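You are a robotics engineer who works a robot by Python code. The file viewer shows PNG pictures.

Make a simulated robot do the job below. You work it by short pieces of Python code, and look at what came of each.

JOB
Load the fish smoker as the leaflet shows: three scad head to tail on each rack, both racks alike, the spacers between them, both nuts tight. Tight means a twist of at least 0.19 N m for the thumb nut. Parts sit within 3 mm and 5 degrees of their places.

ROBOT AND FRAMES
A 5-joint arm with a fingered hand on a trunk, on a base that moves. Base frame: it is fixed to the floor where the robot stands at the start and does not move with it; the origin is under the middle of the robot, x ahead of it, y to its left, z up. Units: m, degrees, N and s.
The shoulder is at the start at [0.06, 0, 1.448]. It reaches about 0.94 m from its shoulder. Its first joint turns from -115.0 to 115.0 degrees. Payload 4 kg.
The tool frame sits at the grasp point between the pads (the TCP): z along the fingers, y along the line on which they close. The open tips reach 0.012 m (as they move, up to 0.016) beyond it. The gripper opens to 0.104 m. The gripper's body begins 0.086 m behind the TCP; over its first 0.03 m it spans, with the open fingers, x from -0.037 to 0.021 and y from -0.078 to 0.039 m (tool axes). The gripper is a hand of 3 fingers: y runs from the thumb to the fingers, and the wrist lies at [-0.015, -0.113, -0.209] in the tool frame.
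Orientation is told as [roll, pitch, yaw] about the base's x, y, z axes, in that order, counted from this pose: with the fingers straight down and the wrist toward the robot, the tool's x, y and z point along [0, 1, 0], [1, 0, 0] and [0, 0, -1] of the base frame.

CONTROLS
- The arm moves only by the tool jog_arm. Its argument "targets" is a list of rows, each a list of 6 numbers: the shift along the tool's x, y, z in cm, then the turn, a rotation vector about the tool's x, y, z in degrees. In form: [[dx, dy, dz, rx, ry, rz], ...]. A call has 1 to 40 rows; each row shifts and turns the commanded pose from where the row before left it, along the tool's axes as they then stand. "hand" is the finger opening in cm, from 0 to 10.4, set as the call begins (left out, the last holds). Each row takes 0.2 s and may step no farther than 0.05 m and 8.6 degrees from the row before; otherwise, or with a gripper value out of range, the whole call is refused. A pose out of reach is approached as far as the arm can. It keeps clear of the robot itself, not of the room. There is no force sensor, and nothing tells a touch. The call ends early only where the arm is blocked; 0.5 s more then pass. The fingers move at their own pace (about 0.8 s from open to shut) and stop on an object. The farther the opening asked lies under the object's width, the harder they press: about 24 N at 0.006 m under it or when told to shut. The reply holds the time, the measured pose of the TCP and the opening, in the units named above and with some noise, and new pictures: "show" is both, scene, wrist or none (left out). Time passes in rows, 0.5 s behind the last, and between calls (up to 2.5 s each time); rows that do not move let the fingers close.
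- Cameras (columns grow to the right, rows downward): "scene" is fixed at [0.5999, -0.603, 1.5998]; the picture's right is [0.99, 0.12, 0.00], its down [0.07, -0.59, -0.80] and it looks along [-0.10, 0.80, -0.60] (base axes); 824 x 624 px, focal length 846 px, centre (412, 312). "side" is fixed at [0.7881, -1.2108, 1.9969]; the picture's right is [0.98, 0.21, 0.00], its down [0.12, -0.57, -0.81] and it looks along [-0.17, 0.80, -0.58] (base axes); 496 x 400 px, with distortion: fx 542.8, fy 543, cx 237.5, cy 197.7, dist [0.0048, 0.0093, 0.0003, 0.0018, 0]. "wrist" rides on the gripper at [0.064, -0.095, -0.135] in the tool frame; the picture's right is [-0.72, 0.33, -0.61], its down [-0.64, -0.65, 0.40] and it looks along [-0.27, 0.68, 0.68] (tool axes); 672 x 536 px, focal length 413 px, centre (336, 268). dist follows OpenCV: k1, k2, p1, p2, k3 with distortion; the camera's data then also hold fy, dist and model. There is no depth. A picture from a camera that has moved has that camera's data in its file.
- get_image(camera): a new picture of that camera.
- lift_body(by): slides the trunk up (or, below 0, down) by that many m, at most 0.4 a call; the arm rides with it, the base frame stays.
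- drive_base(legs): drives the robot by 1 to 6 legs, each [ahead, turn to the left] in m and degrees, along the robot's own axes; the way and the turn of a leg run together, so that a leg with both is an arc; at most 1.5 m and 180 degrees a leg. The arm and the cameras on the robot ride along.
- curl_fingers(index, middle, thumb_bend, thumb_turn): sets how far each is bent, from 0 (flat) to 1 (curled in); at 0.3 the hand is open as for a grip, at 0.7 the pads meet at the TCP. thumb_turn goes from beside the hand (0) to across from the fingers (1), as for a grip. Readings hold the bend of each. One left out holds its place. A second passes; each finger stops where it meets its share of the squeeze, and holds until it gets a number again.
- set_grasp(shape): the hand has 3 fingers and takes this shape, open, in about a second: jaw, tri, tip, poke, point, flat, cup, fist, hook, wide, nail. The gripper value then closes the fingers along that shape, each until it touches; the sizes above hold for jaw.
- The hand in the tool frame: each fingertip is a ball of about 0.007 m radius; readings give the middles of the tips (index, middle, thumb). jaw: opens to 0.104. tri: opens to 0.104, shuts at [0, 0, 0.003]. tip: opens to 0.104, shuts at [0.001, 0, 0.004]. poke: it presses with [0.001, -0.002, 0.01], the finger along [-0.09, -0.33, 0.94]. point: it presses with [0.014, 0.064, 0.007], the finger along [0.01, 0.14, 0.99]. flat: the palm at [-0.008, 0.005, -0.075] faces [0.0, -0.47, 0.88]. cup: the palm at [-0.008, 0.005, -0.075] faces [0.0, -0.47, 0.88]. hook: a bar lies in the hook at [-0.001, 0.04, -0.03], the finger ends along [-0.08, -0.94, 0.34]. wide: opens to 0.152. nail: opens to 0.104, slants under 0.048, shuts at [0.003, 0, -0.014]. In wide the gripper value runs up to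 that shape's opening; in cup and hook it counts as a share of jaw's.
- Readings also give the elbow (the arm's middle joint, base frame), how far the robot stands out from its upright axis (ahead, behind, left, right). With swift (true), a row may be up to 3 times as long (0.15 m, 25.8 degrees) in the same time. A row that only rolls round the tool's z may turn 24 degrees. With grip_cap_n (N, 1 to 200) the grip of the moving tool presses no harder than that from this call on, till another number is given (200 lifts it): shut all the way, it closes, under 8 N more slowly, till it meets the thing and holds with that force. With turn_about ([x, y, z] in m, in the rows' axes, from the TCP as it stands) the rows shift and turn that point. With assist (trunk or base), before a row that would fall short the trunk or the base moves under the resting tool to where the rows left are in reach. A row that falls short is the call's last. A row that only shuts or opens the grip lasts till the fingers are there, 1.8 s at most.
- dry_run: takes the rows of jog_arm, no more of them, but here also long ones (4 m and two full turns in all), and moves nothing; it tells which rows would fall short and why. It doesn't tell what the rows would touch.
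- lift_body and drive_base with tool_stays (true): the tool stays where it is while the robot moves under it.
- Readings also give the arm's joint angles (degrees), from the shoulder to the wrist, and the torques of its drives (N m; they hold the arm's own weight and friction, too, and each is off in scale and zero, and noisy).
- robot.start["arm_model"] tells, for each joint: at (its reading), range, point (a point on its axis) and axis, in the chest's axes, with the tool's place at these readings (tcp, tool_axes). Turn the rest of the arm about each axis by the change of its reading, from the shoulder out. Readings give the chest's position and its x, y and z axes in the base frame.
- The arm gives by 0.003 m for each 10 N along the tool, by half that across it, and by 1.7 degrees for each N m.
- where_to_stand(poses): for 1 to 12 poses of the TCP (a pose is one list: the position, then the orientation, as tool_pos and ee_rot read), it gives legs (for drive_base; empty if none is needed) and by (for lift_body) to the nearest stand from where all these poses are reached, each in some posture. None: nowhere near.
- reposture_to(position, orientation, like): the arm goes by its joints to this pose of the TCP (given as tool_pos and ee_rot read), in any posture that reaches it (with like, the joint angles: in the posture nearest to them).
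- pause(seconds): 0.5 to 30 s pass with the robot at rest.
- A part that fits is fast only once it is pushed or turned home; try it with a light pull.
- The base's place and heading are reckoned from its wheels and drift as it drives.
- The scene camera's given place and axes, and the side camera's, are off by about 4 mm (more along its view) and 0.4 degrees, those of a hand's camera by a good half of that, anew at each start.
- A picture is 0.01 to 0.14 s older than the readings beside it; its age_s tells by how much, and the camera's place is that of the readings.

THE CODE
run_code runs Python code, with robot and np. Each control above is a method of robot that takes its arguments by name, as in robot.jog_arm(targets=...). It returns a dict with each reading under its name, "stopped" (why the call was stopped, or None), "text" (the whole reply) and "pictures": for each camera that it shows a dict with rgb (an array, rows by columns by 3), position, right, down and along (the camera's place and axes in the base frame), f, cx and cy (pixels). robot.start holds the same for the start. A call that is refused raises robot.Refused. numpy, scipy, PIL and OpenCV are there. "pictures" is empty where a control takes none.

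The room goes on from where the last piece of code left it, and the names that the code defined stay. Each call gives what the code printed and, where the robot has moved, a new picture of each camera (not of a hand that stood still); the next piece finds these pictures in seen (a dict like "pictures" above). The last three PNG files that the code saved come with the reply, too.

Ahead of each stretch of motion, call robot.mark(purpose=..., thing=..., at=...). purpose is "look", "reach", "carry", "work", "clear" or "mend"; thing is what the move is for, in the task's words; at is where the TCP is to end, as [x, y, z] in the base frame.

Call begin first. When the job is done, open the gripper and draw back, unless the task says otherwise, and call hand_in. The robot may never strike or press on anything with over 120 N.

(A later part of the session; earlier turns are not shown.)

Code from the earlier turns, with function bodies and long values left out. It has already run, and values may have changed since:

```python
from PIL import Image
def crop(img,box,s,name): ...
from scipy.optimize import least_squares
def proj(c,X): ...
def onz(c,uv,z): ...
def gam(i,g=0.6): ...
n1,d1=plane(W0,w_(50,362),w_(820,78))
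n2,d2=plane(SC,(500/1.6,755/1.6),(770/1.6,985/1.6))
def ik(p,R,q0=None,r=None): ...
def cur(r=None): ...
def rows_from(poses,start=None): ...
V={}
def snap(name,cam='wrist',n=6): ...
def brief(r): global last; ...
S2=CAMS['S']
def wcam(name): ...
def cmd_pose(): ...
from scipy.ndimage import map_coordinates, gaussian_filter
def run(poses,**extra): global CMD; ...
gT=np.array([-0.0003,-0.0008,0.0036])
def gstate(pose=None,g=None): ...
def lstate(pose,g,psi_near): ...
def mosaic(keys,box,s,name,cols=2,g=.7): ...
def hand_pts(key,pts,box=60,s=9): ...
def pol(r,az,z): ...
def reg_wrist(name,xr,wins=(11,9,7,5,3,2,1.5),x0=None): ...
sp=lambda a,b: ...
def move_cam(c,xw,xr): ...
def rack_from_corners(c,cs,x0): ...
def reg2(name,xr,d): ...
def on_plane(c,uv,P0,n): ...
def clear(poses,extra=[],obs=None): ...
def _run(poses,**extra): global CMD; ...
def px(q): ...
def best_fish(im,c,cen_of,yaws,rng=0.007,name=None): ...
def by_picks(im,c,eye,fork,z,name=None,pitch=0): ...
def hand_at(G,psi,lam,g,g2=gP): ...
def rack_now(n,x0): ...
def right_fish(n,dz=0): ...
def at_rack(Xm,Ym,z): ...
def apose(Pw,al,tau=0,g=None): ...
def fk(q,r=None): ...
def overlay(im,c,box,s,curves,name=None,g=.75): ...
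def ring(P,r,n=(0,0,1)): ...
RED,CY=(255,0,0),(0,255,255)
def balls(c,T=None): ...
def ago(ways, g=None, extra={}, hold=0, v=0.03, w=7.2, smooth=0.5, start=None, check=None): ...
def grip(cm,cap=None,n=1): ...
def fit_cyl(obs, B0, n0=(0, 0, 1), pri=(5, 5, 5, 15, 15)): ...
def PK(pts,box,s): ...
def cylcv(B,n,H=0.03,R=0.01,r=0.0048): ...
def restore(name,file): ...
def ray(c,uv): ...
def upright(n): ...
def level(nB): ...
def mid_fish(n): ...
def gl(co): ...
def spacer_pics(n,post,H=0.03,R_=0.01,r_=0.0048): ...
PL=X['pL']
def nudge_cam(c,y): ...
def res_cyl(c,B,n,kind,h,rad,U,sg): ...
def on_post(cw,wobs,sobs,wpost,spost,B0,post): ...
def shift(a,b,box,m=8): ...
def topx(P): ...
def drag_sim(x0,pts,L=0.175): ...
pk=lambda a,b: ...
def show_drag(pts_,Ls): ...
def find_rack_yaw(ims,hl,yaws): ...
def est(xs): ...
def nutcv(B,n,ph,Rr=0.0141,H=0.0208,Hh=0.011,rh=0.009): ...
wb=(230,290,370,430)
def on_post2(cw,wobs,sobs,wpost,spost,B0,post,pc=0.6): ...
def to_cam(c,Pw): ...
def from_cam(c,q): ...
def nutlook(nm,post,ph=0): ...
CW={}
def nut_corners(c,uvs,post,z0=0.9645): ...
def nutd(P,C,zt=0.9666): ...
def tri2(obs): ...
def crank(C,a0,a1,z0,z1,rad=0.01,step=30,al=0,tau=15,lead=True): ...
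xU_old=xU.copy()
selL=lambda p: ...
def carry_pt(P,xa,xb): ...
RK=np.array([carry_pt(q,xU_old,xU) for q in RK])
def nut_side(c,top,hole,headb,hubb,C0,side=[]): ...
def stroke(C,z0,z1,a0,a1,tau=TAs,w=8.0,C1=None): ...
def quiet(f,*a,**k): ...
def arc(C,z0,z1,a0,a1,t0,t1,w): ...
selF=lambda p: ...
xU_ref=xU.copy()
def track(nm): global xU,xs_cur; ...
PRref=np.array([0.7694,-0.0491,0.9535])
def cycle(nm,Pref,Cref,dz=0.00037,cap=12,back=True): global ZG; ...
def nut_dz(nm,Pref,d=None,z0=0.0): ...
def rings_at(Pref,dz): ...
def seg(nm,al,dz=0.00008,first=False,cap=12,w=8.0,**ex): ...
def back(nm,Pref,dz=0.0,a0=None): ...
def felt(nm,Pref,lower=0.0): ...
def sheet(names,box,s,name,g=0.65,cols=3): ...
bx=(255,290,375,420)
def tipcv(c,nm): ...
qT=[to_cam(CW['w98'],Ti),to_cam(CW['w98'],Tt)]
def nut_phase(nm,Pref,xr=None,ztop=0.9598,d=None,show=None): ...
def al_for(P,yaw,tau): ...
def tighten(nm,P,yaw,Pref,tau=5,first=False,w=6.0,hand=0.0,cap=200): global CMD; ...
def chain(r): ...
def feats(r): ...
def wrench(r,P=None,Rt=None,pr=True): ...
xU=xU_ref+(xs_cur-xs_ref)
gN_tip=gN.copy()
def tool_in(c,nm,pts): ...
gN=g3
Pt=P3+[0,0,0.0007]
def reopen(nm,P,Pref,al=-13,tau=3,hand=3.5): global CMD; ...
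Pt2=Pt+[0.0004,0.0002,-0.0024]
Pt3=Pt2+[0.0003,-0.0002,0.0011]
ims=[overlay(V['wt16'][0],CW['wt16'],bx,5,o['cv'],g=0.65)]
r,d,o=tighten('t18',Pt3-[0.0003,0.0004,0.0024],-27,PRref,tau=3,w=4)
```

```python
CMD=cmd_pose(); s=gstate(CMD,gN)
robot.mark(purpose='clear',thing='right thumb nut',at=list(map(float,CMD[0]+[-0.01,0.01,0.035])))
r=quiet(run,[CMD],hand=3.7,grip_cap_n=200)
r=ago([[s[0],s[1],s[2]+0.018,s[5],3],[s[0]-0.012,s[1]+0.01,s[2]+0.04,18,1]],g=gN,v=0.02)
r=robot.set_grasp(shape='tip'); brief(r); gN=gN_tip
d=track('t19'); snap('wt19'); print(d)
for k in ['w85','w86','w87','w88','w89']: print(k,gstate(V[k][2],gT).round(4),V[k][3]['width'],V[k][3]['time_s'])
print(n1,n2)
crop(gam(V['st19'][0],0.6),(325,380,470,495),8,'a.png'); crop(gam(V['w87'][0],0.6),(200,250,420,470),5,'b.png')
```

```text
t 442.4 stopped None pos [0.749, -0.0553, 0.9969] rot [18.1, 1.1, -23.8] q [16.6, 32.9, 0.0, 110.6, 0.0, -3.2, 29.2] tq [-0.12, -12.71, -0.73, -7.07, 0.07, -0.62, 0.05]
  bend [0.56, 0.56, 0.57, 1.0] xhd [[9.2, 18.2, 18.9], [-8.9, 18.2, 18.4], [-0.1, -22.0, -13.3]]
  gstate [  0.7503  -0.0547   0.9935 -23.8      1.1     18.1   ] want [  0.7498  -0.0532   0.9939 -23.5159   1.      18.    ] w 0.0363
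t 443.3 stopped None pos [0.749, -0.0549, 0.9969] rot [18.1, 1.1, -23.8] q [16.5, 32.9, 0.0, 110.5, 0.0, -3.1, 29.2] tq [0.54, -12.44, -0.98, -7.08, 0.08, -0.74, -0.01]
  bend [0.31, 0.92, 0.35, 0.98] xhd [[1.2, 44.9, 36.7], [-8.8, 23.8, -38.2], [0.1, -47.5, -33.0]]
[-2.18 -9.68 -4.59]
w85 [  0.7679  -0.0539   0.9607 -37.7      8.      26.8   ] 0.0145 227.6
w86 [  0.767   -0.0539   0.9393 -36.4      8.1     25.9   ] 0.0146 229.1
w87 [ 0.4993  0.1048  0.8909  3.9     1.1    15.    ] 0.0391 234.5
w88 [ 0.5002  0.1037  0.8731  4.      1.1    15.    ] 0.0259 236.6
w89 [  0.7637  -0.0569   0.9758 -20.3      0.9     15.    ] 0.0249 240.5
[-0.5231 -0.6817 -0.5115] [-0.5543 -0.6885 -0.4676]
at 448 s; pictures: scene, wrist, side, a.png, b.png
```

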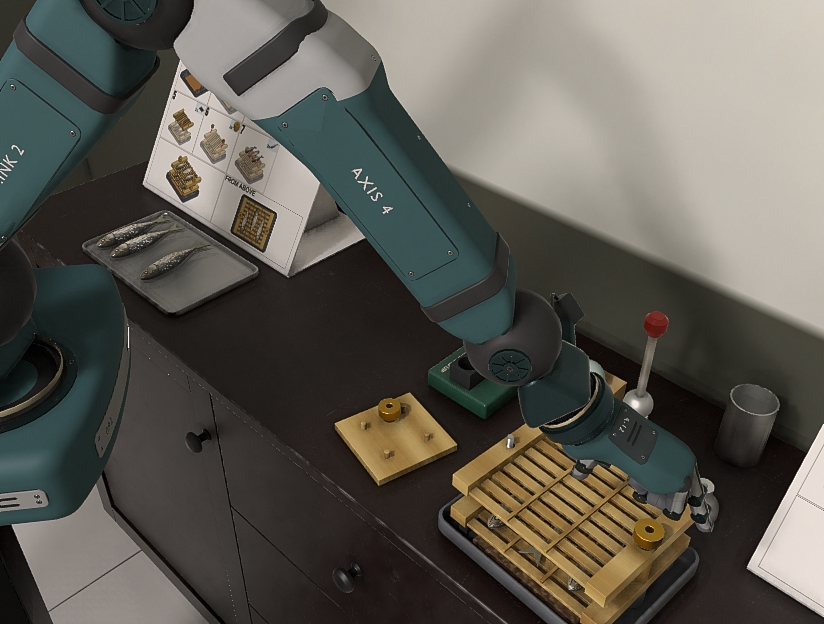

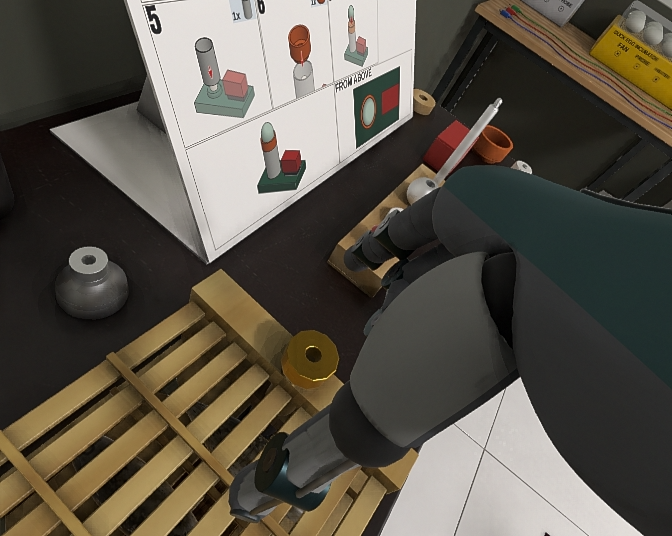

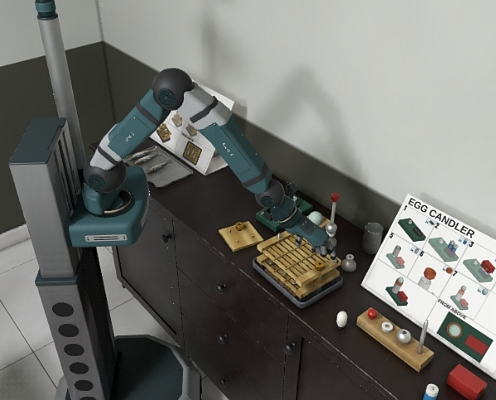

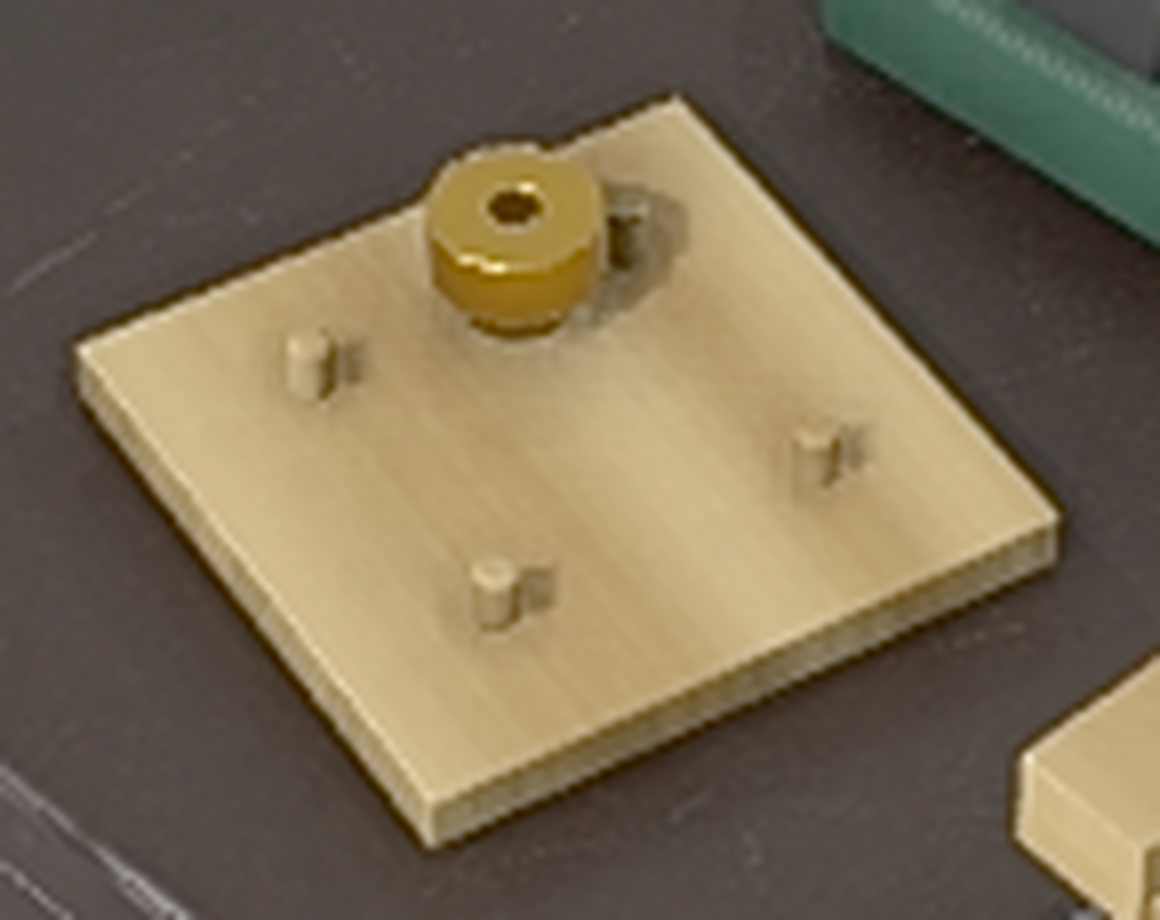

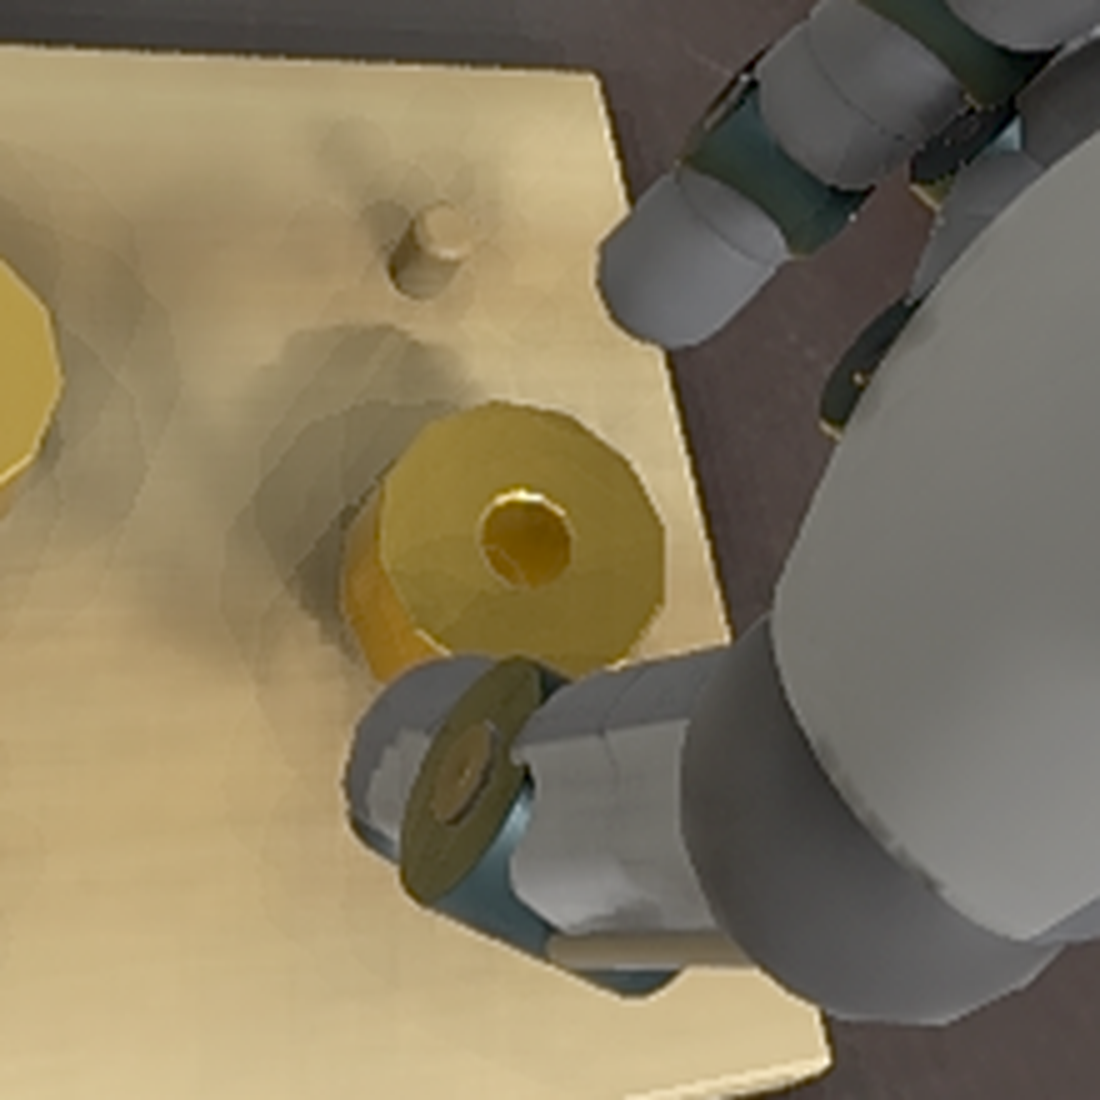

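```python
N1=onz(S2,PK([(515,206)],(325,380,470,495),8)[0],0.8777); print(N1)
ims=V['st19'][0]
PLn=carry_pt(np.r_[PL[:2],0.9535],xU_old,xU); print('left post by rack',PLn)
u,v=proj(S2,PLn); pb=(int(u-25),int(v-20),int(u+25),int(v+30)); print(pb)
A_=overlay(ims,S2,pb,12,[(ring(PLn,0.004),RED),(ring(PLn-[0,0,0.0135],0.004),RED),(ring(PLn-[0,0,0.0135],0.005),CY)],g=0.7)
P0=np.r_[PL[:2],0.9535]; B_=overlay(V['s96'][0],S2,pb,12,[(ring(P0,0.004),RED),(ring(P0-[0,0,0.0135],0.004),RED),(ring(P0-[0,0,0.0135],0.005),CY)],g=0.7)
Image.fromarray(np.hstack([A_,B_])).save('a.png')
for P_,nm in((np.r_[N1[:2],0.875],'nut'),(np.r_[PLn[:2],0.957],'post'),(np.r_[N1[:2],0.99],'above')):
  for al in(-46,-35,0,54):
    ps=apose(P_,al,5,gN); q=ik(*ps); q=q[0] if isinstance(q,tuple) else q
    print(nm,al,gstate(ps,gN)[3].round(1),np.round(q,1),(ps[0]+ps[1]@[0.064,-0.095,-0.135]).round(3), robot.dry_run(targets=rows_from([ps],CMD))['text'][:60])
```

```text
[0.4823 0.159  0.8777]
left post by rack [0.6304 0.0495 0.9535]
(486, 415, 536, 465)
nut -46 86.2 [-24.3  46.6   0.  146.8   0.  -66.1 -64.2] [0.332 0.079 0.933] would fall short: row 1 (row 1: the arm can't take that pose
nut -35 79.3 [-23.4  40.6   0.  144.7   0.  -50.6 -53.6] [0.336 0.097 0.96 ] would fall short: row 1 (row 1: the arm can't take that pose
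nut 0 33.9 [-18.2  35.5   0.  138.1   0.  -25.6   0. ] [0.378 0.166 1.021] would fall short: row 1 (row 1: the arm can't take that pose
nut 54 -18.8 [-14.6  58.8   0.  146.4   0.  -83.9  70.7] [0.38  0.115 1.016] would fall short: row 1 (row 1: the arm can't take that pose
post -46 64.3 [ -2.4  30.5   0.  137.5   0.  -40.7 -64.2] [0.461 0.031 1.015] would fall short: row 1 (row 1: the arm can't take that pose
post -35 57.6 [ -1.7  27.9   0.  133.3   0.  -26.4 -53.6] [0.472 0.046 1.042] every row is in reach
fingertips at the last pose, as now be
post 0 13.2 [  2.5  27.8   0.  123.9   0.   -3.7   0. ] [0.535 0.093 1.103] every row is in reach
fingertips at the last pose, as now be
post 54 -39.0 [  5.5  38.3   0.  141.1   0.  -58.   70.7] [0.519 0.044 1.098] would fall short: row 1 (row 1: the arm can't take that pose
above -46 86.2 [-24.3  17.4   0.  154.1   0.  -44.2 -64.2] [0.332 0.079 1.048] would fall short: row 1 (row 1: the arm can't take that pose
above -35 79.3 [-23.4  13.7   0.  149.8   0.  -28.6 -53.6] [0.336 0.097 1.075] would fall short: row 1 (row 1: the arm can't take that pose
above 0 33.9 [-18.2  13.    0.  140.5   0.   -5.5   0. ] [0.378 0.166 1.136] would fall short: row 1 (row 1: the arm can't take that pose
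above 54 -18.8 [-14.6  29.1   0.  157.7   0.  -65.5  70.7] [0.38  0.115 1.131] would fall short: row 1 (row 1: the arm can't take that pose
at 454 s; pictures: scene, wrist, side, a.png
```

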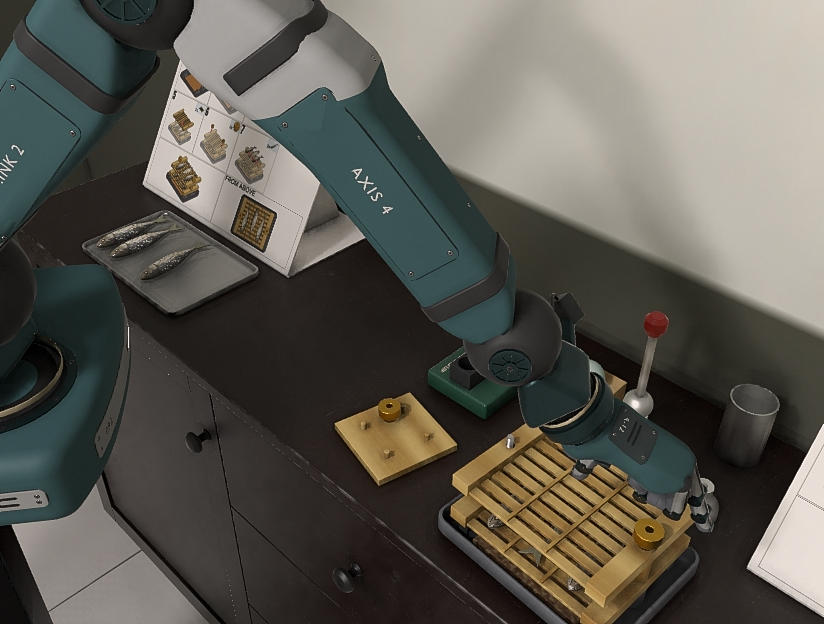

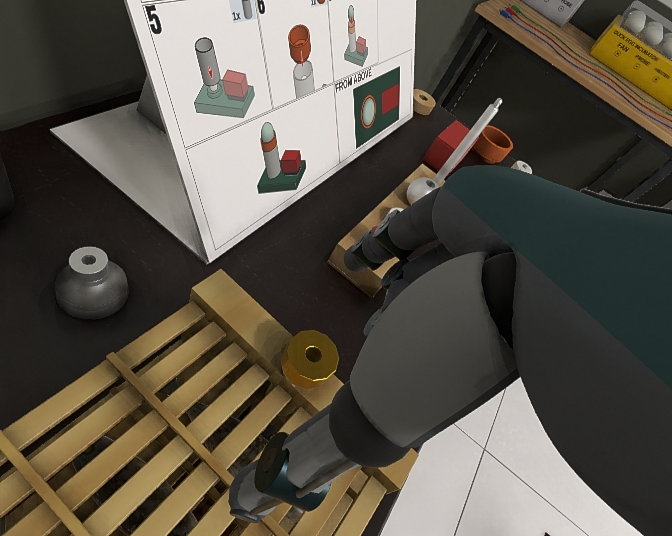

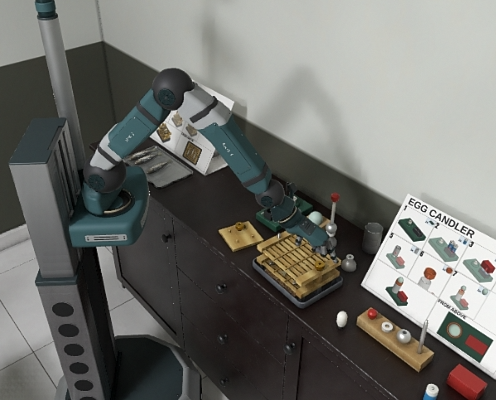

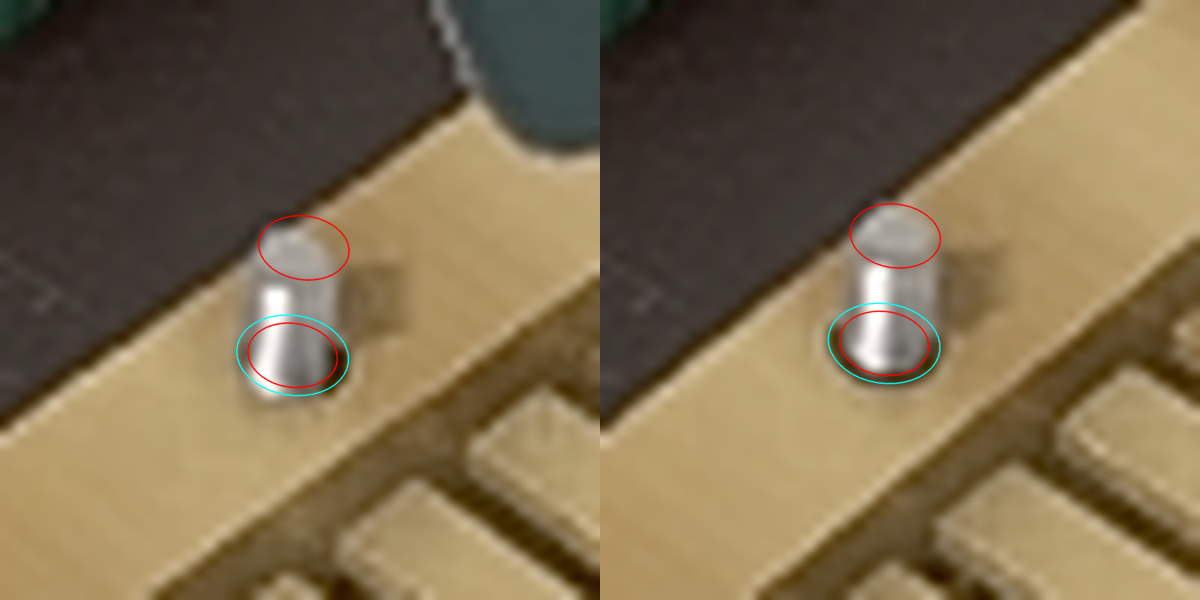

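```python
snap('wt20'); snap('st20','scene',8)
for nm in('wt19','wt20'):
    o=nut_phase(nm,PRref); print(nm,{k:v for k,v in o.items() if k!='cv'})
def dif(a,b):
    A=gaussian_filter(V[a][0].astype(float).mean(2),0.7); B=gaussian_filter(V[b][0].astype(float).mean(2),0.7); B*=A.mean()/B.mean(); return np.clip(abs(A-B)*12,0,255).astype(np.uint8)
Image.fromarray(dif('wt19','wt20')).save('a.png'); Image.fromarray(dif('st19','st20')).save('b.png')
print(robot.get_image(camera='scene')['text'])
```

```text
wt19 {'ph': np.float64(8.4), 'off': [1.2, -0.4, -1.4], 'sc': np.float64(8.92), 'mid': [-13.0, 11.1, 37.7]}
wt20 {'ph': np.float64(8.6), 'off': [1.2, -0.4, -1.4], 'sc': np.float64(8.9), 'mid': [-13.0, 11.2, 37.7]}
taken
at 463 s; pictures: a.png, b.png
```

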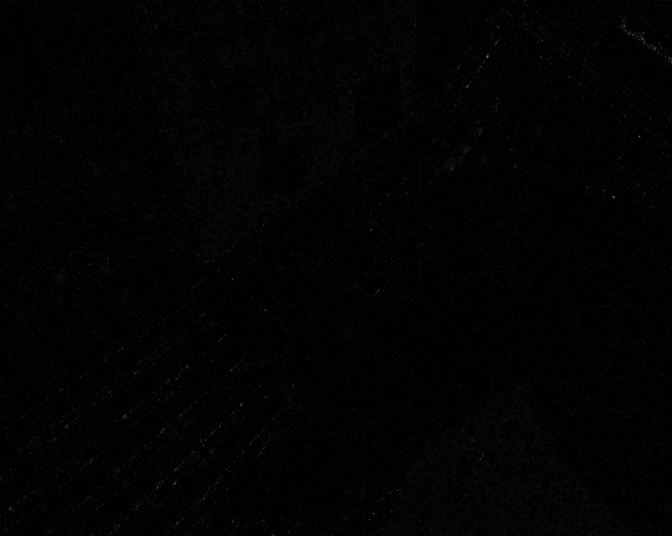

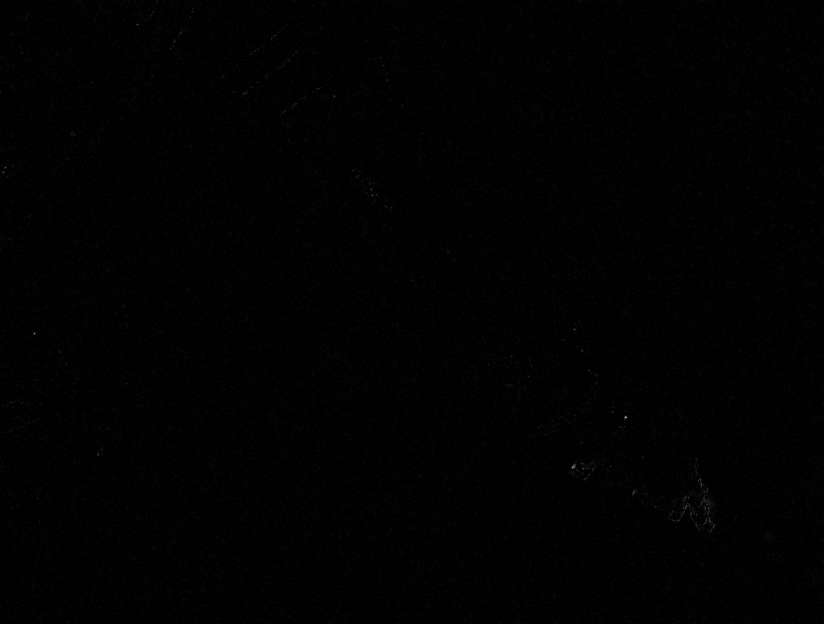

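```python
gN=gN_tip=np.array([0,0,0.0036])
POSTS=np.array([[*P_[:2],z] for P_,zt in((PLn,0.9535),(carry_pt(PRref,xU_ref,xU),0.962)) for z in np.linspace(0.94,zt,6)])
RK=np.array([carry_pt(q,xU_ref,xU) for q in RK])
Hn1=np.r_[N1[:2]-[0.0005,-0.0015],0.8915]
ways=[[0.62,0.05,0.995,16,2],[0.515,0.135,0.965,15,4],[*Hn1[:2],0.925,15,5],[*Hn1,15,5]]
ps=ago(ways,g=gN,v=0.036,check=[]); print(clear(ps,obs=dict(rk=RK)))
robot.mark(purpose='reach',thing='second thumb nut',at=list(map(float,ps[-1][0]-[0,0,0.017])))
r=ago(ways,g=gN,v=0.036,extra=dict(hand=3.9,grip_cap_n=200))
snap('w102',n=4); snap('s102','scene',4)
b2=(200,250,420,470)
Image.fromarray(np.hstack([overlay(V[k][0],wcam(k),b2,3.5,[],g=0.6) for k in('w87','w102')])).save('a.png'); crop(gam(V['s102'][0],0.6),(350,365,430,440),10,'b.png')
```

```text
12 {'leaf': (np.float64(334.4), 11), 'rod': (np.float64(150.1), 5), 'posts': (np.float64(33.8), 4)}
{'rk': (np.float64(46.9), 4)}
t 467.4 stopped None pos [0.4803, 0.1588, 0.8966] rot [14.8, 5.1, 10.8] q [-16.2, 33.1, 0.0, 142.0, 0.0, -29.9, 26.7] tq [0.54, -9.86, -0.38, -2.38, 0.03, -0.71, 0.0]
  bend [0.54, 0.93, 0.54, 1.0] xhd [[-0.4, 18.3, 19.1], [-8.8, 24.8, -39.9], [0.3, -23.3, -13.7]]
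  gstate [ 0.4798  0.1596  0.8931 10.8     5.1    14.8   ] want [ 0.4818  0.1605  0.8915 10.7386  5.     15.    ] w 0.039
at 467 s; pictures: scene, wrist, side, a.png, b.png
```

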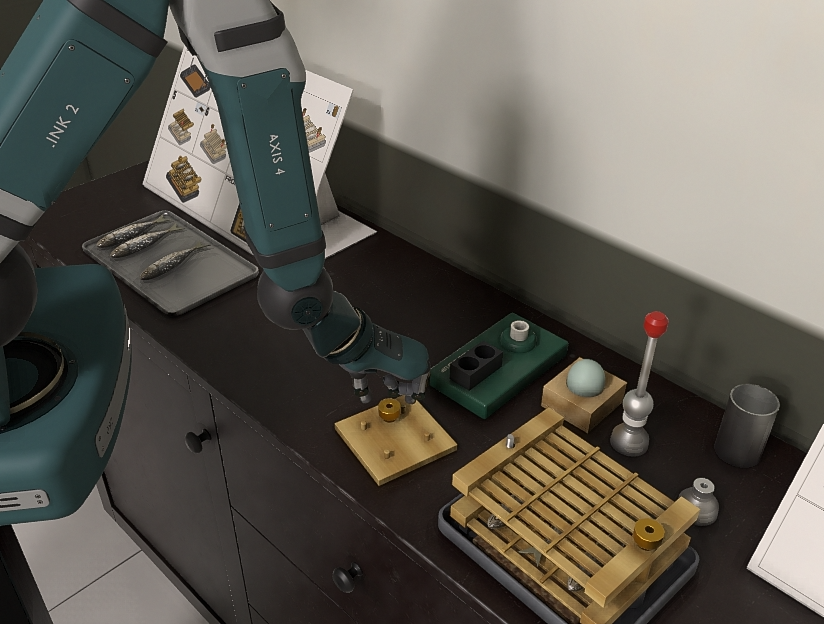

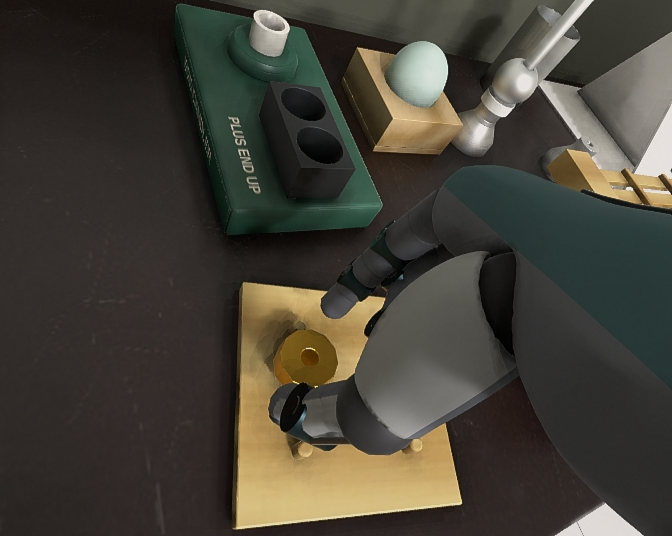

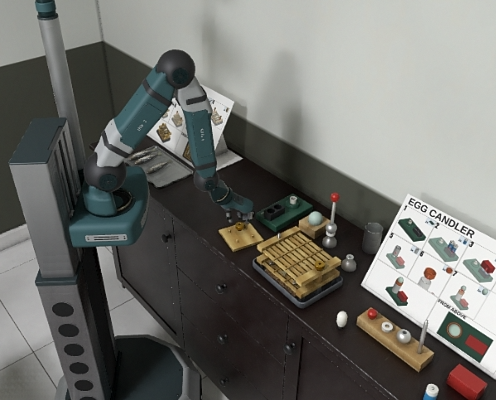

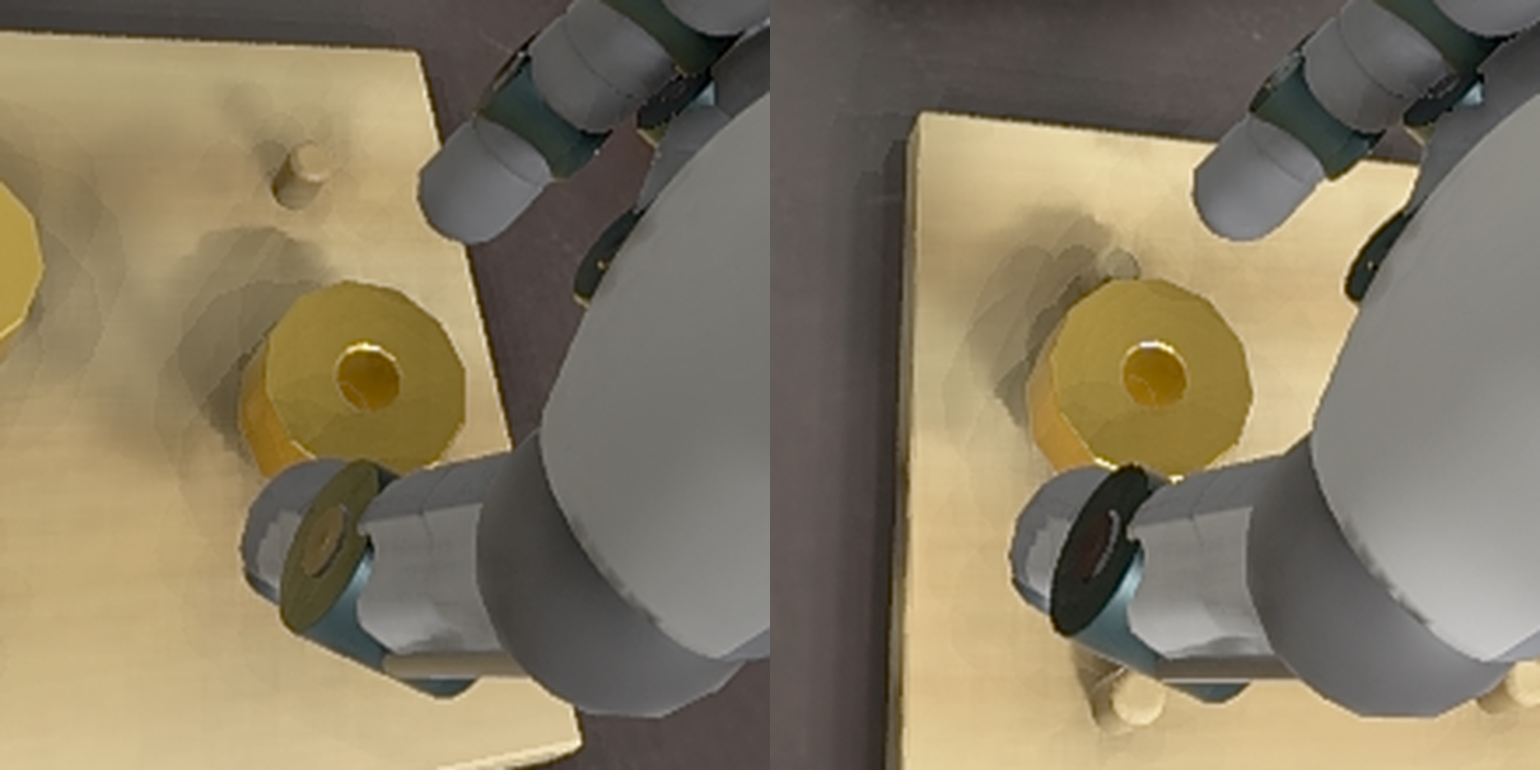

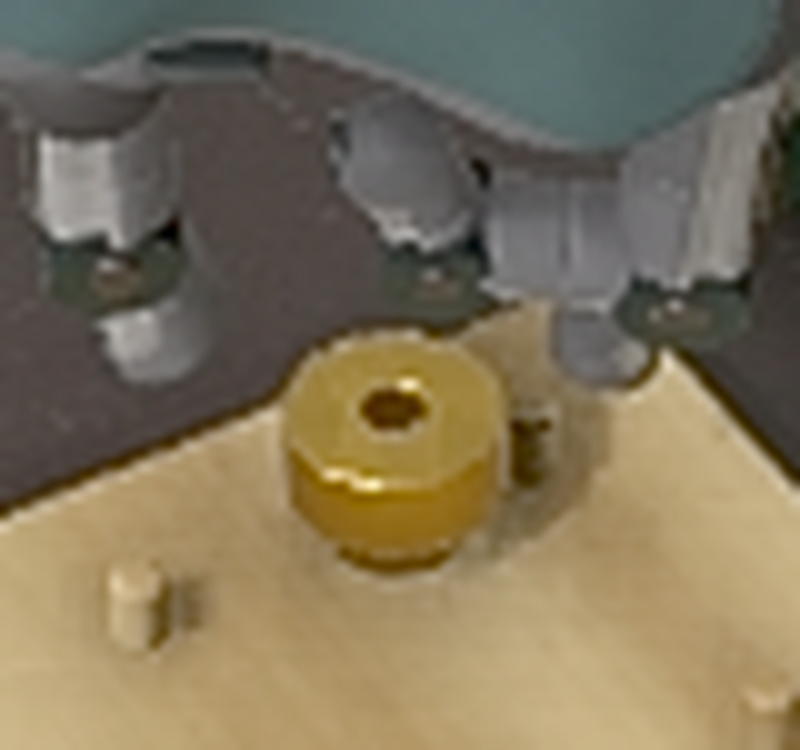

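```python
c=wcam('w102'); uvh=PK([(1155-770,375)],b2,3.5)[0]; sT=PK([(603,338),(158,330)],(350,365,430,440),10)
def f(y):
    c_=nudge_cam(c,[0,0,*y]); T_=[from_cam(c_,q) for q in qT]
    return np.r_[(proj(c_,N1)-uvh)/0.4,np.concatenate([(proj(S2,t)-u)/0.6 for t,u in zip(T_,sT)]),y/4]
s_=least_squares(f,np.zeros(3)); c_=nudge_cam(c,[0,0,*s_.x]); T_=[from_cam(c_,q) for q in qT]; mid=(T_[0]+T_[1])/2; err=mid-(N1-[0,0,0.0055]); print(s_.x,s_.fun.round(1),err*1000)
s=gstate(CMD,gN); G=s[:3]-err+[0,0,0.0002]; print(G)
r=ago([[G[0],G[1],G[2]+0.008,15,5],[*G,15,5]],g=gN,v=0.01)
snap('w103',n=3); snap('s103','scene',3)
Image.fromarray(np.hstack([overlay(V[k][0],wcam(k),b2,3.5,[],g=0.6) for k in('w88','w103')])).save('a.png'); crop(gam(V['s103'][0],0.6),(350,365,430,440),10,'b.png')
```

```text
[-0.0542  2.5216 -1.6735] [ 0.1 -0.5  0.7  0.3  1.1 -1.5 -0.   0.6 -0.4] [-1.0311  1.7642 16.6819]
[0.4828 0.1587 0.875 ]
t 468.0 stopped None pos [0.4818, 0.1568, 0.8791] rot [14.7, 5.0, 10.6] q [-15.9, 36.7, 0.0, 141.0, 0.0, -32.5, 26.4] tq [0.23, -9.63, -0.55, -1.93, 0.06, -0.65, -0.02]
  bend [0.54, 0.93, 0.54, 1.0] xhd [[-0.4, 18.3, 19.1], [-8.8, 24.8, -39.9], [0.3, -23.3, -13.7]]
  gstate [ 0.4813  0.1576  0.8756 10.6     5.     14.7   ] want [ 0.4828  0.1587  0.875  10.4343  5.     15.    ] w 0.039
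at 468 s; pictures: scene, wrist, side, a.png, b.png
```

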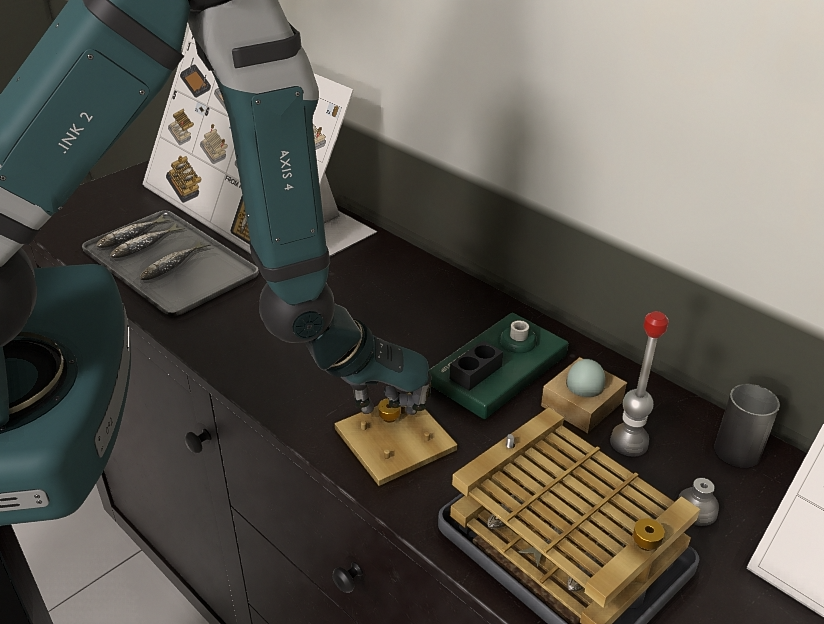

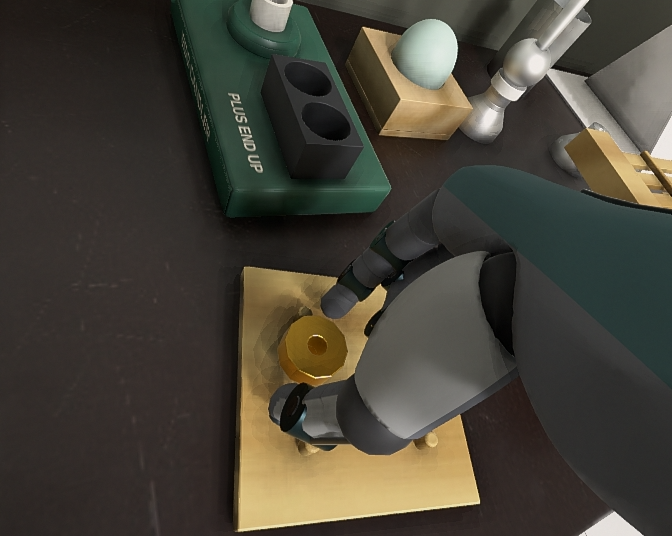

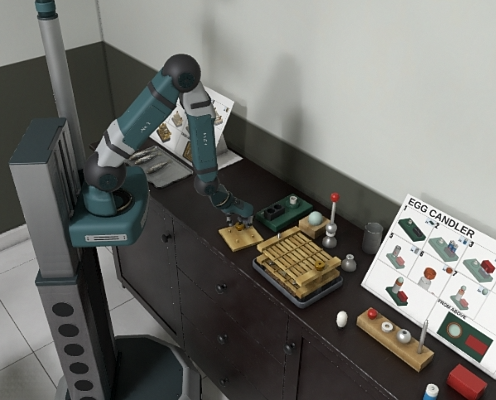

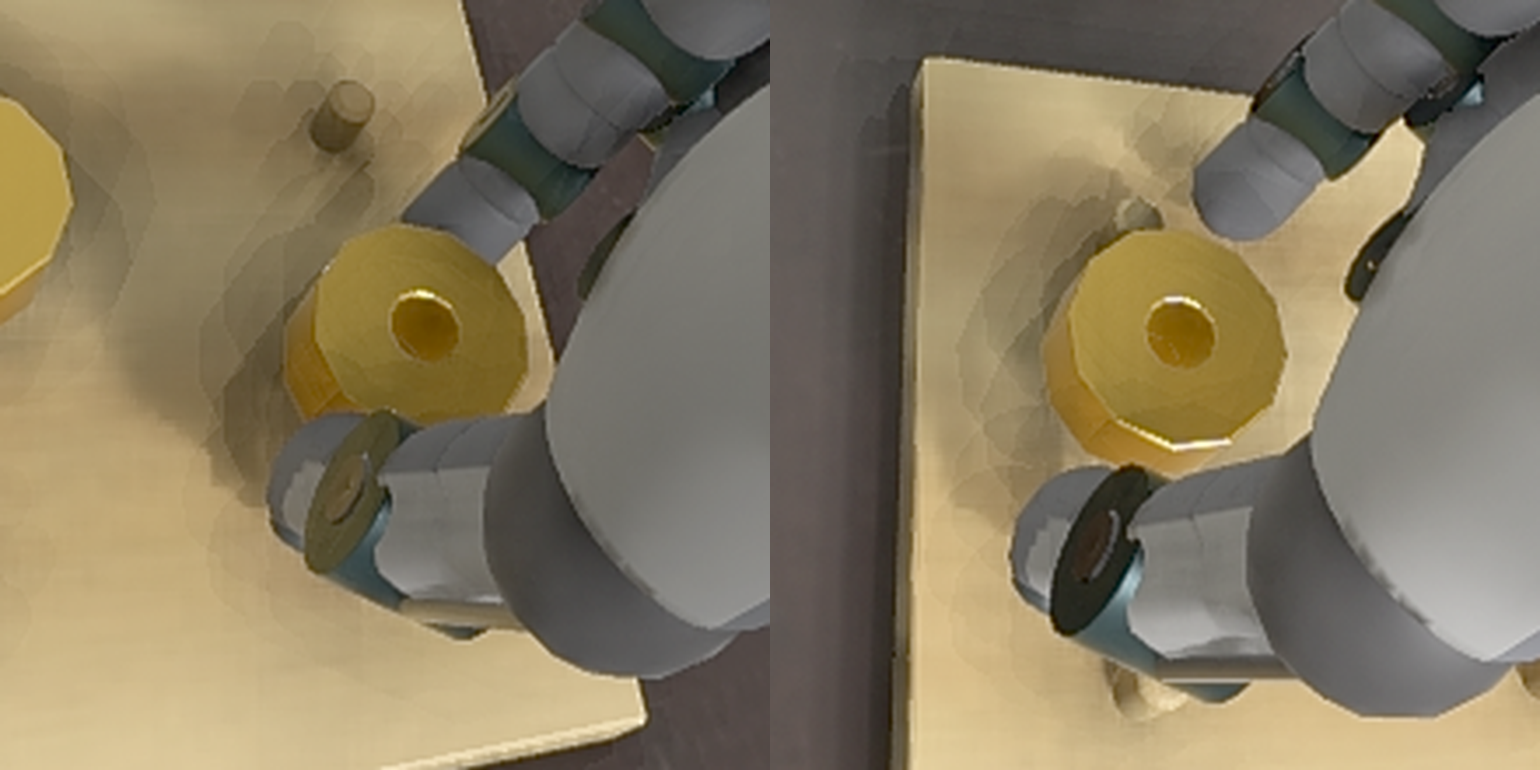

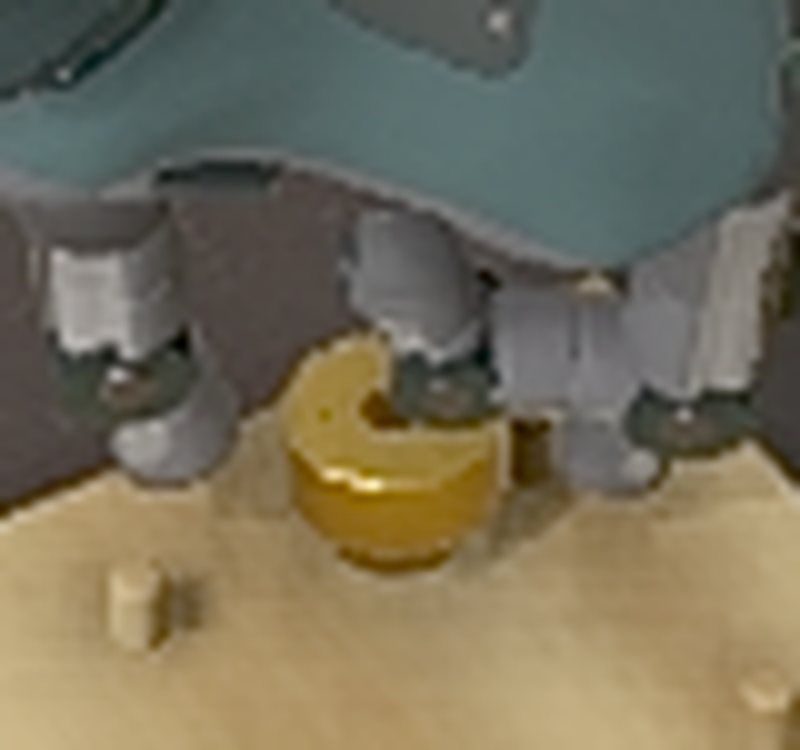

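```python
G2=G+[-0.0001,0.0006,-0.0015]
quiet(run,[apose(G2,15,5,gN)]); r=grip(2.0,8); pg=cur(); snap('w104',n=3)
robot.mark(purpose='carry',thing='second thumb nut onto the left post',at=list(map(float,apose(np.r_[PLn[:2],0.9605],15,5,gN)[0])))
print(gstate(None,gN),r['fingertips'])
Image.fromarray(np.hstack([overlay(V[k][0],wcam(k),b2,3.5,[],g=0.6) for k in('w88','w104')])).save('a.png')
```

```text
t 470.0 stopped None pos [0.4845, 0.1581, 0.8769] rot [14.7, 5.0, 10.7] q [-16.0, 37.4, 0.0, 140.7, 0.0, -32.8, 26.6] tq [0.07, -10.31, -0.67, -2.15, 0.06, -0.65, -0.03]
  bend [0.61, 0.95, 0.6, 1.0] xhd [[-0.2, 11.9, 13.1], [-9.1, 27.2, -43.0], [0.1, -18.8, -10.5]]
  width 0.0235 [[-0.2, 17.4, 3.3], [-9.1, -4.2, -50.7], [0.1, -21.3, 2.9]]
[ 0.484   0.1589  0.8734 10.7     5.     14.7   ] [[-0.0002, 0.0174, 0.0033], [-0.0091, -0.0042, -0.0507], [0.0001, -0.0213, 0.0029]]
at 470 s; pictures: scene, wrist, side, a.png
```

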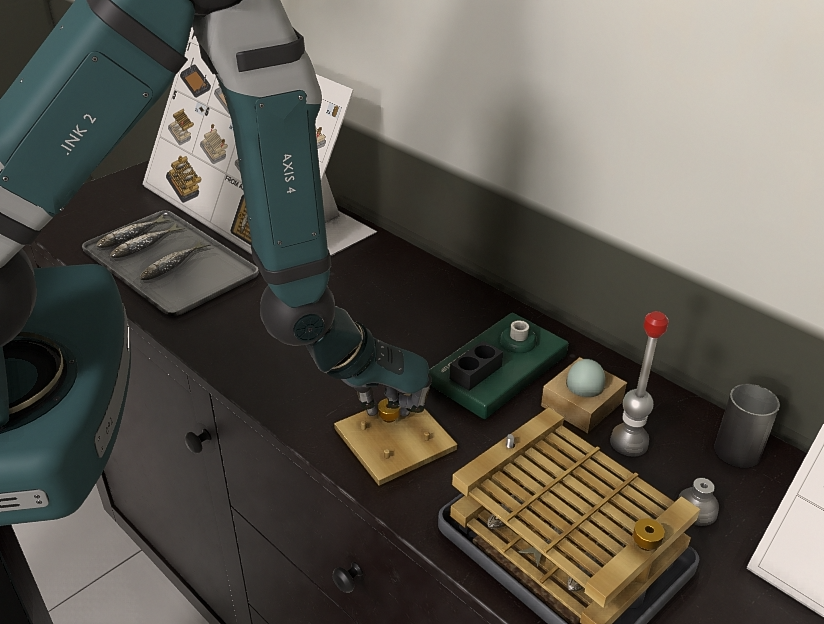

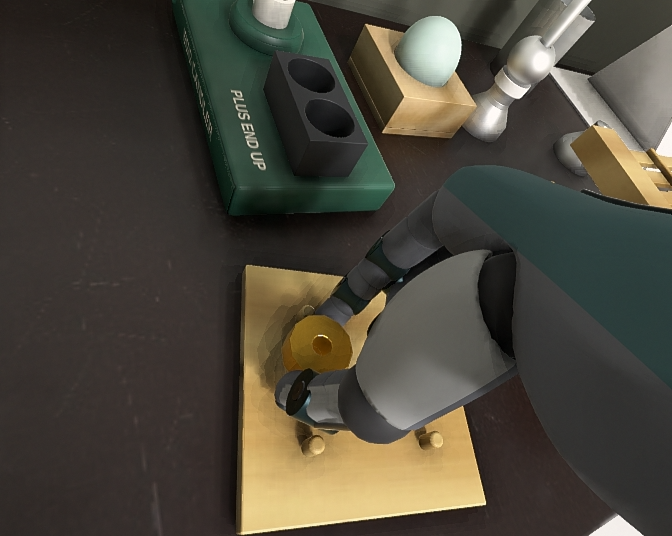

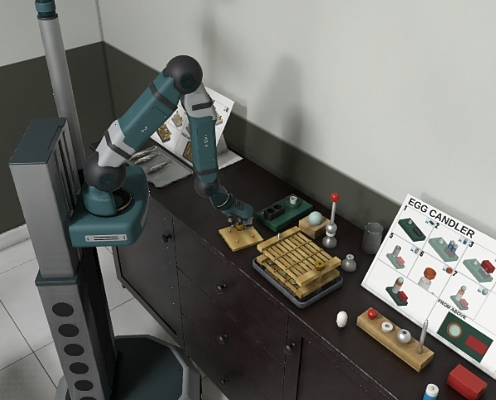

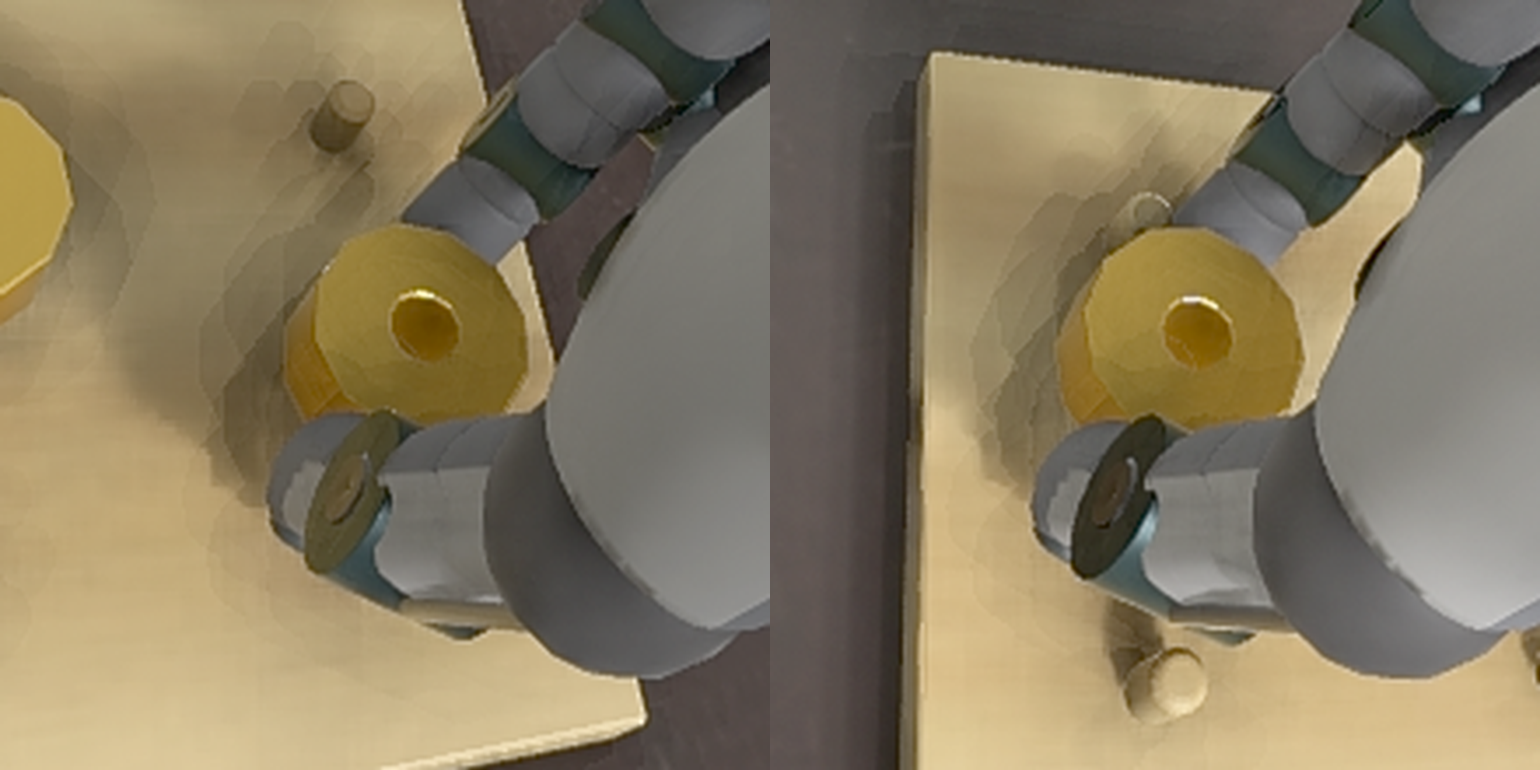

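```python
postL=np.array([0.6299,0.0480,0.9535])
Hv=np.r_[postL[:2]-[0.001,-0.0012],0.974]
ways=[[G2[0],G2[1],0.905,14.7,5],[0.52,0.13,0.975,14.7,5],[0.60,0.07,0.992,14.7,5],[*Hv[:2],0.985,14.7,5],[*Hv,14.7,5]]
ps=ago(ways,g=gN,v=0.026,check=[]); print(clear(ps,obs=dict(rk=RK)))
r=ago(ways,g=gN,v=0.026,hold=1)
snap('w105'); snap('s105','scene',8); print(shift(V['w104'][0],V['w105'][0],(295,315,350,365)))
cw=reg2('w105',xU,np.array([-0.001,-0.002,0.002,0.3,0.4,0.3])); CW['w105']=cw
u,v=proj(S2,postL); sbL=(int(u-40),int(v-50),int(u+40),int(v+35)); print(sbL)
cv=[(ring(postL,0.004),CY),(ring(postL-[0,0,0.0135],0.004),CY)]
overlay(V['w105'][0],cw,wb,8,cv,'a.png',g=0.65); overlay(V['s105'][0],S2,sbL,12,cv,'b.png')
```

```text
11 {'leaf': (np.float64(335.6), 0), 'rod': (np.float64(145.2), 8), 'posts': (np.float64(13.6), 10)}
{'rk': (np.float64(27.3), 10)}
t 472.7 stopped None pos [0.6289, 0.0488, 0.9769] rot [14.8, 5.0, -9.5] q [4.2, 24.8, 0.0, 128.0, 0.0, -7.7, 26.5] tq [0.74, -10.7, -0.64, -5.76, 0.04, -0.77, -0.06]
  bend [0.62, 0.99, 0.59, 1.0] xhd [[-0.2, 11.9, 13.1], [-9.2, 30.8, -47.2], [0.1, -18.8, -10.5]]
  gstate [ 0.6288  0.0498  0.9734 -9.5     5.     14.8   ] want [ 0.6289  0.0492  0.974  -9.454   5.     14.7   ] w 0.0248
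(array([-0.1332, -0.3088], dtype=float32), 0.7094532251358032)
rack fit n [91] med 0.15
 diff [-1.77 -2.11  1.95  0.23 -0.    0.06]
(470, 386, 550, 471)
at 473 s; pictures: scene, wrist, side, a.png, b.png
```

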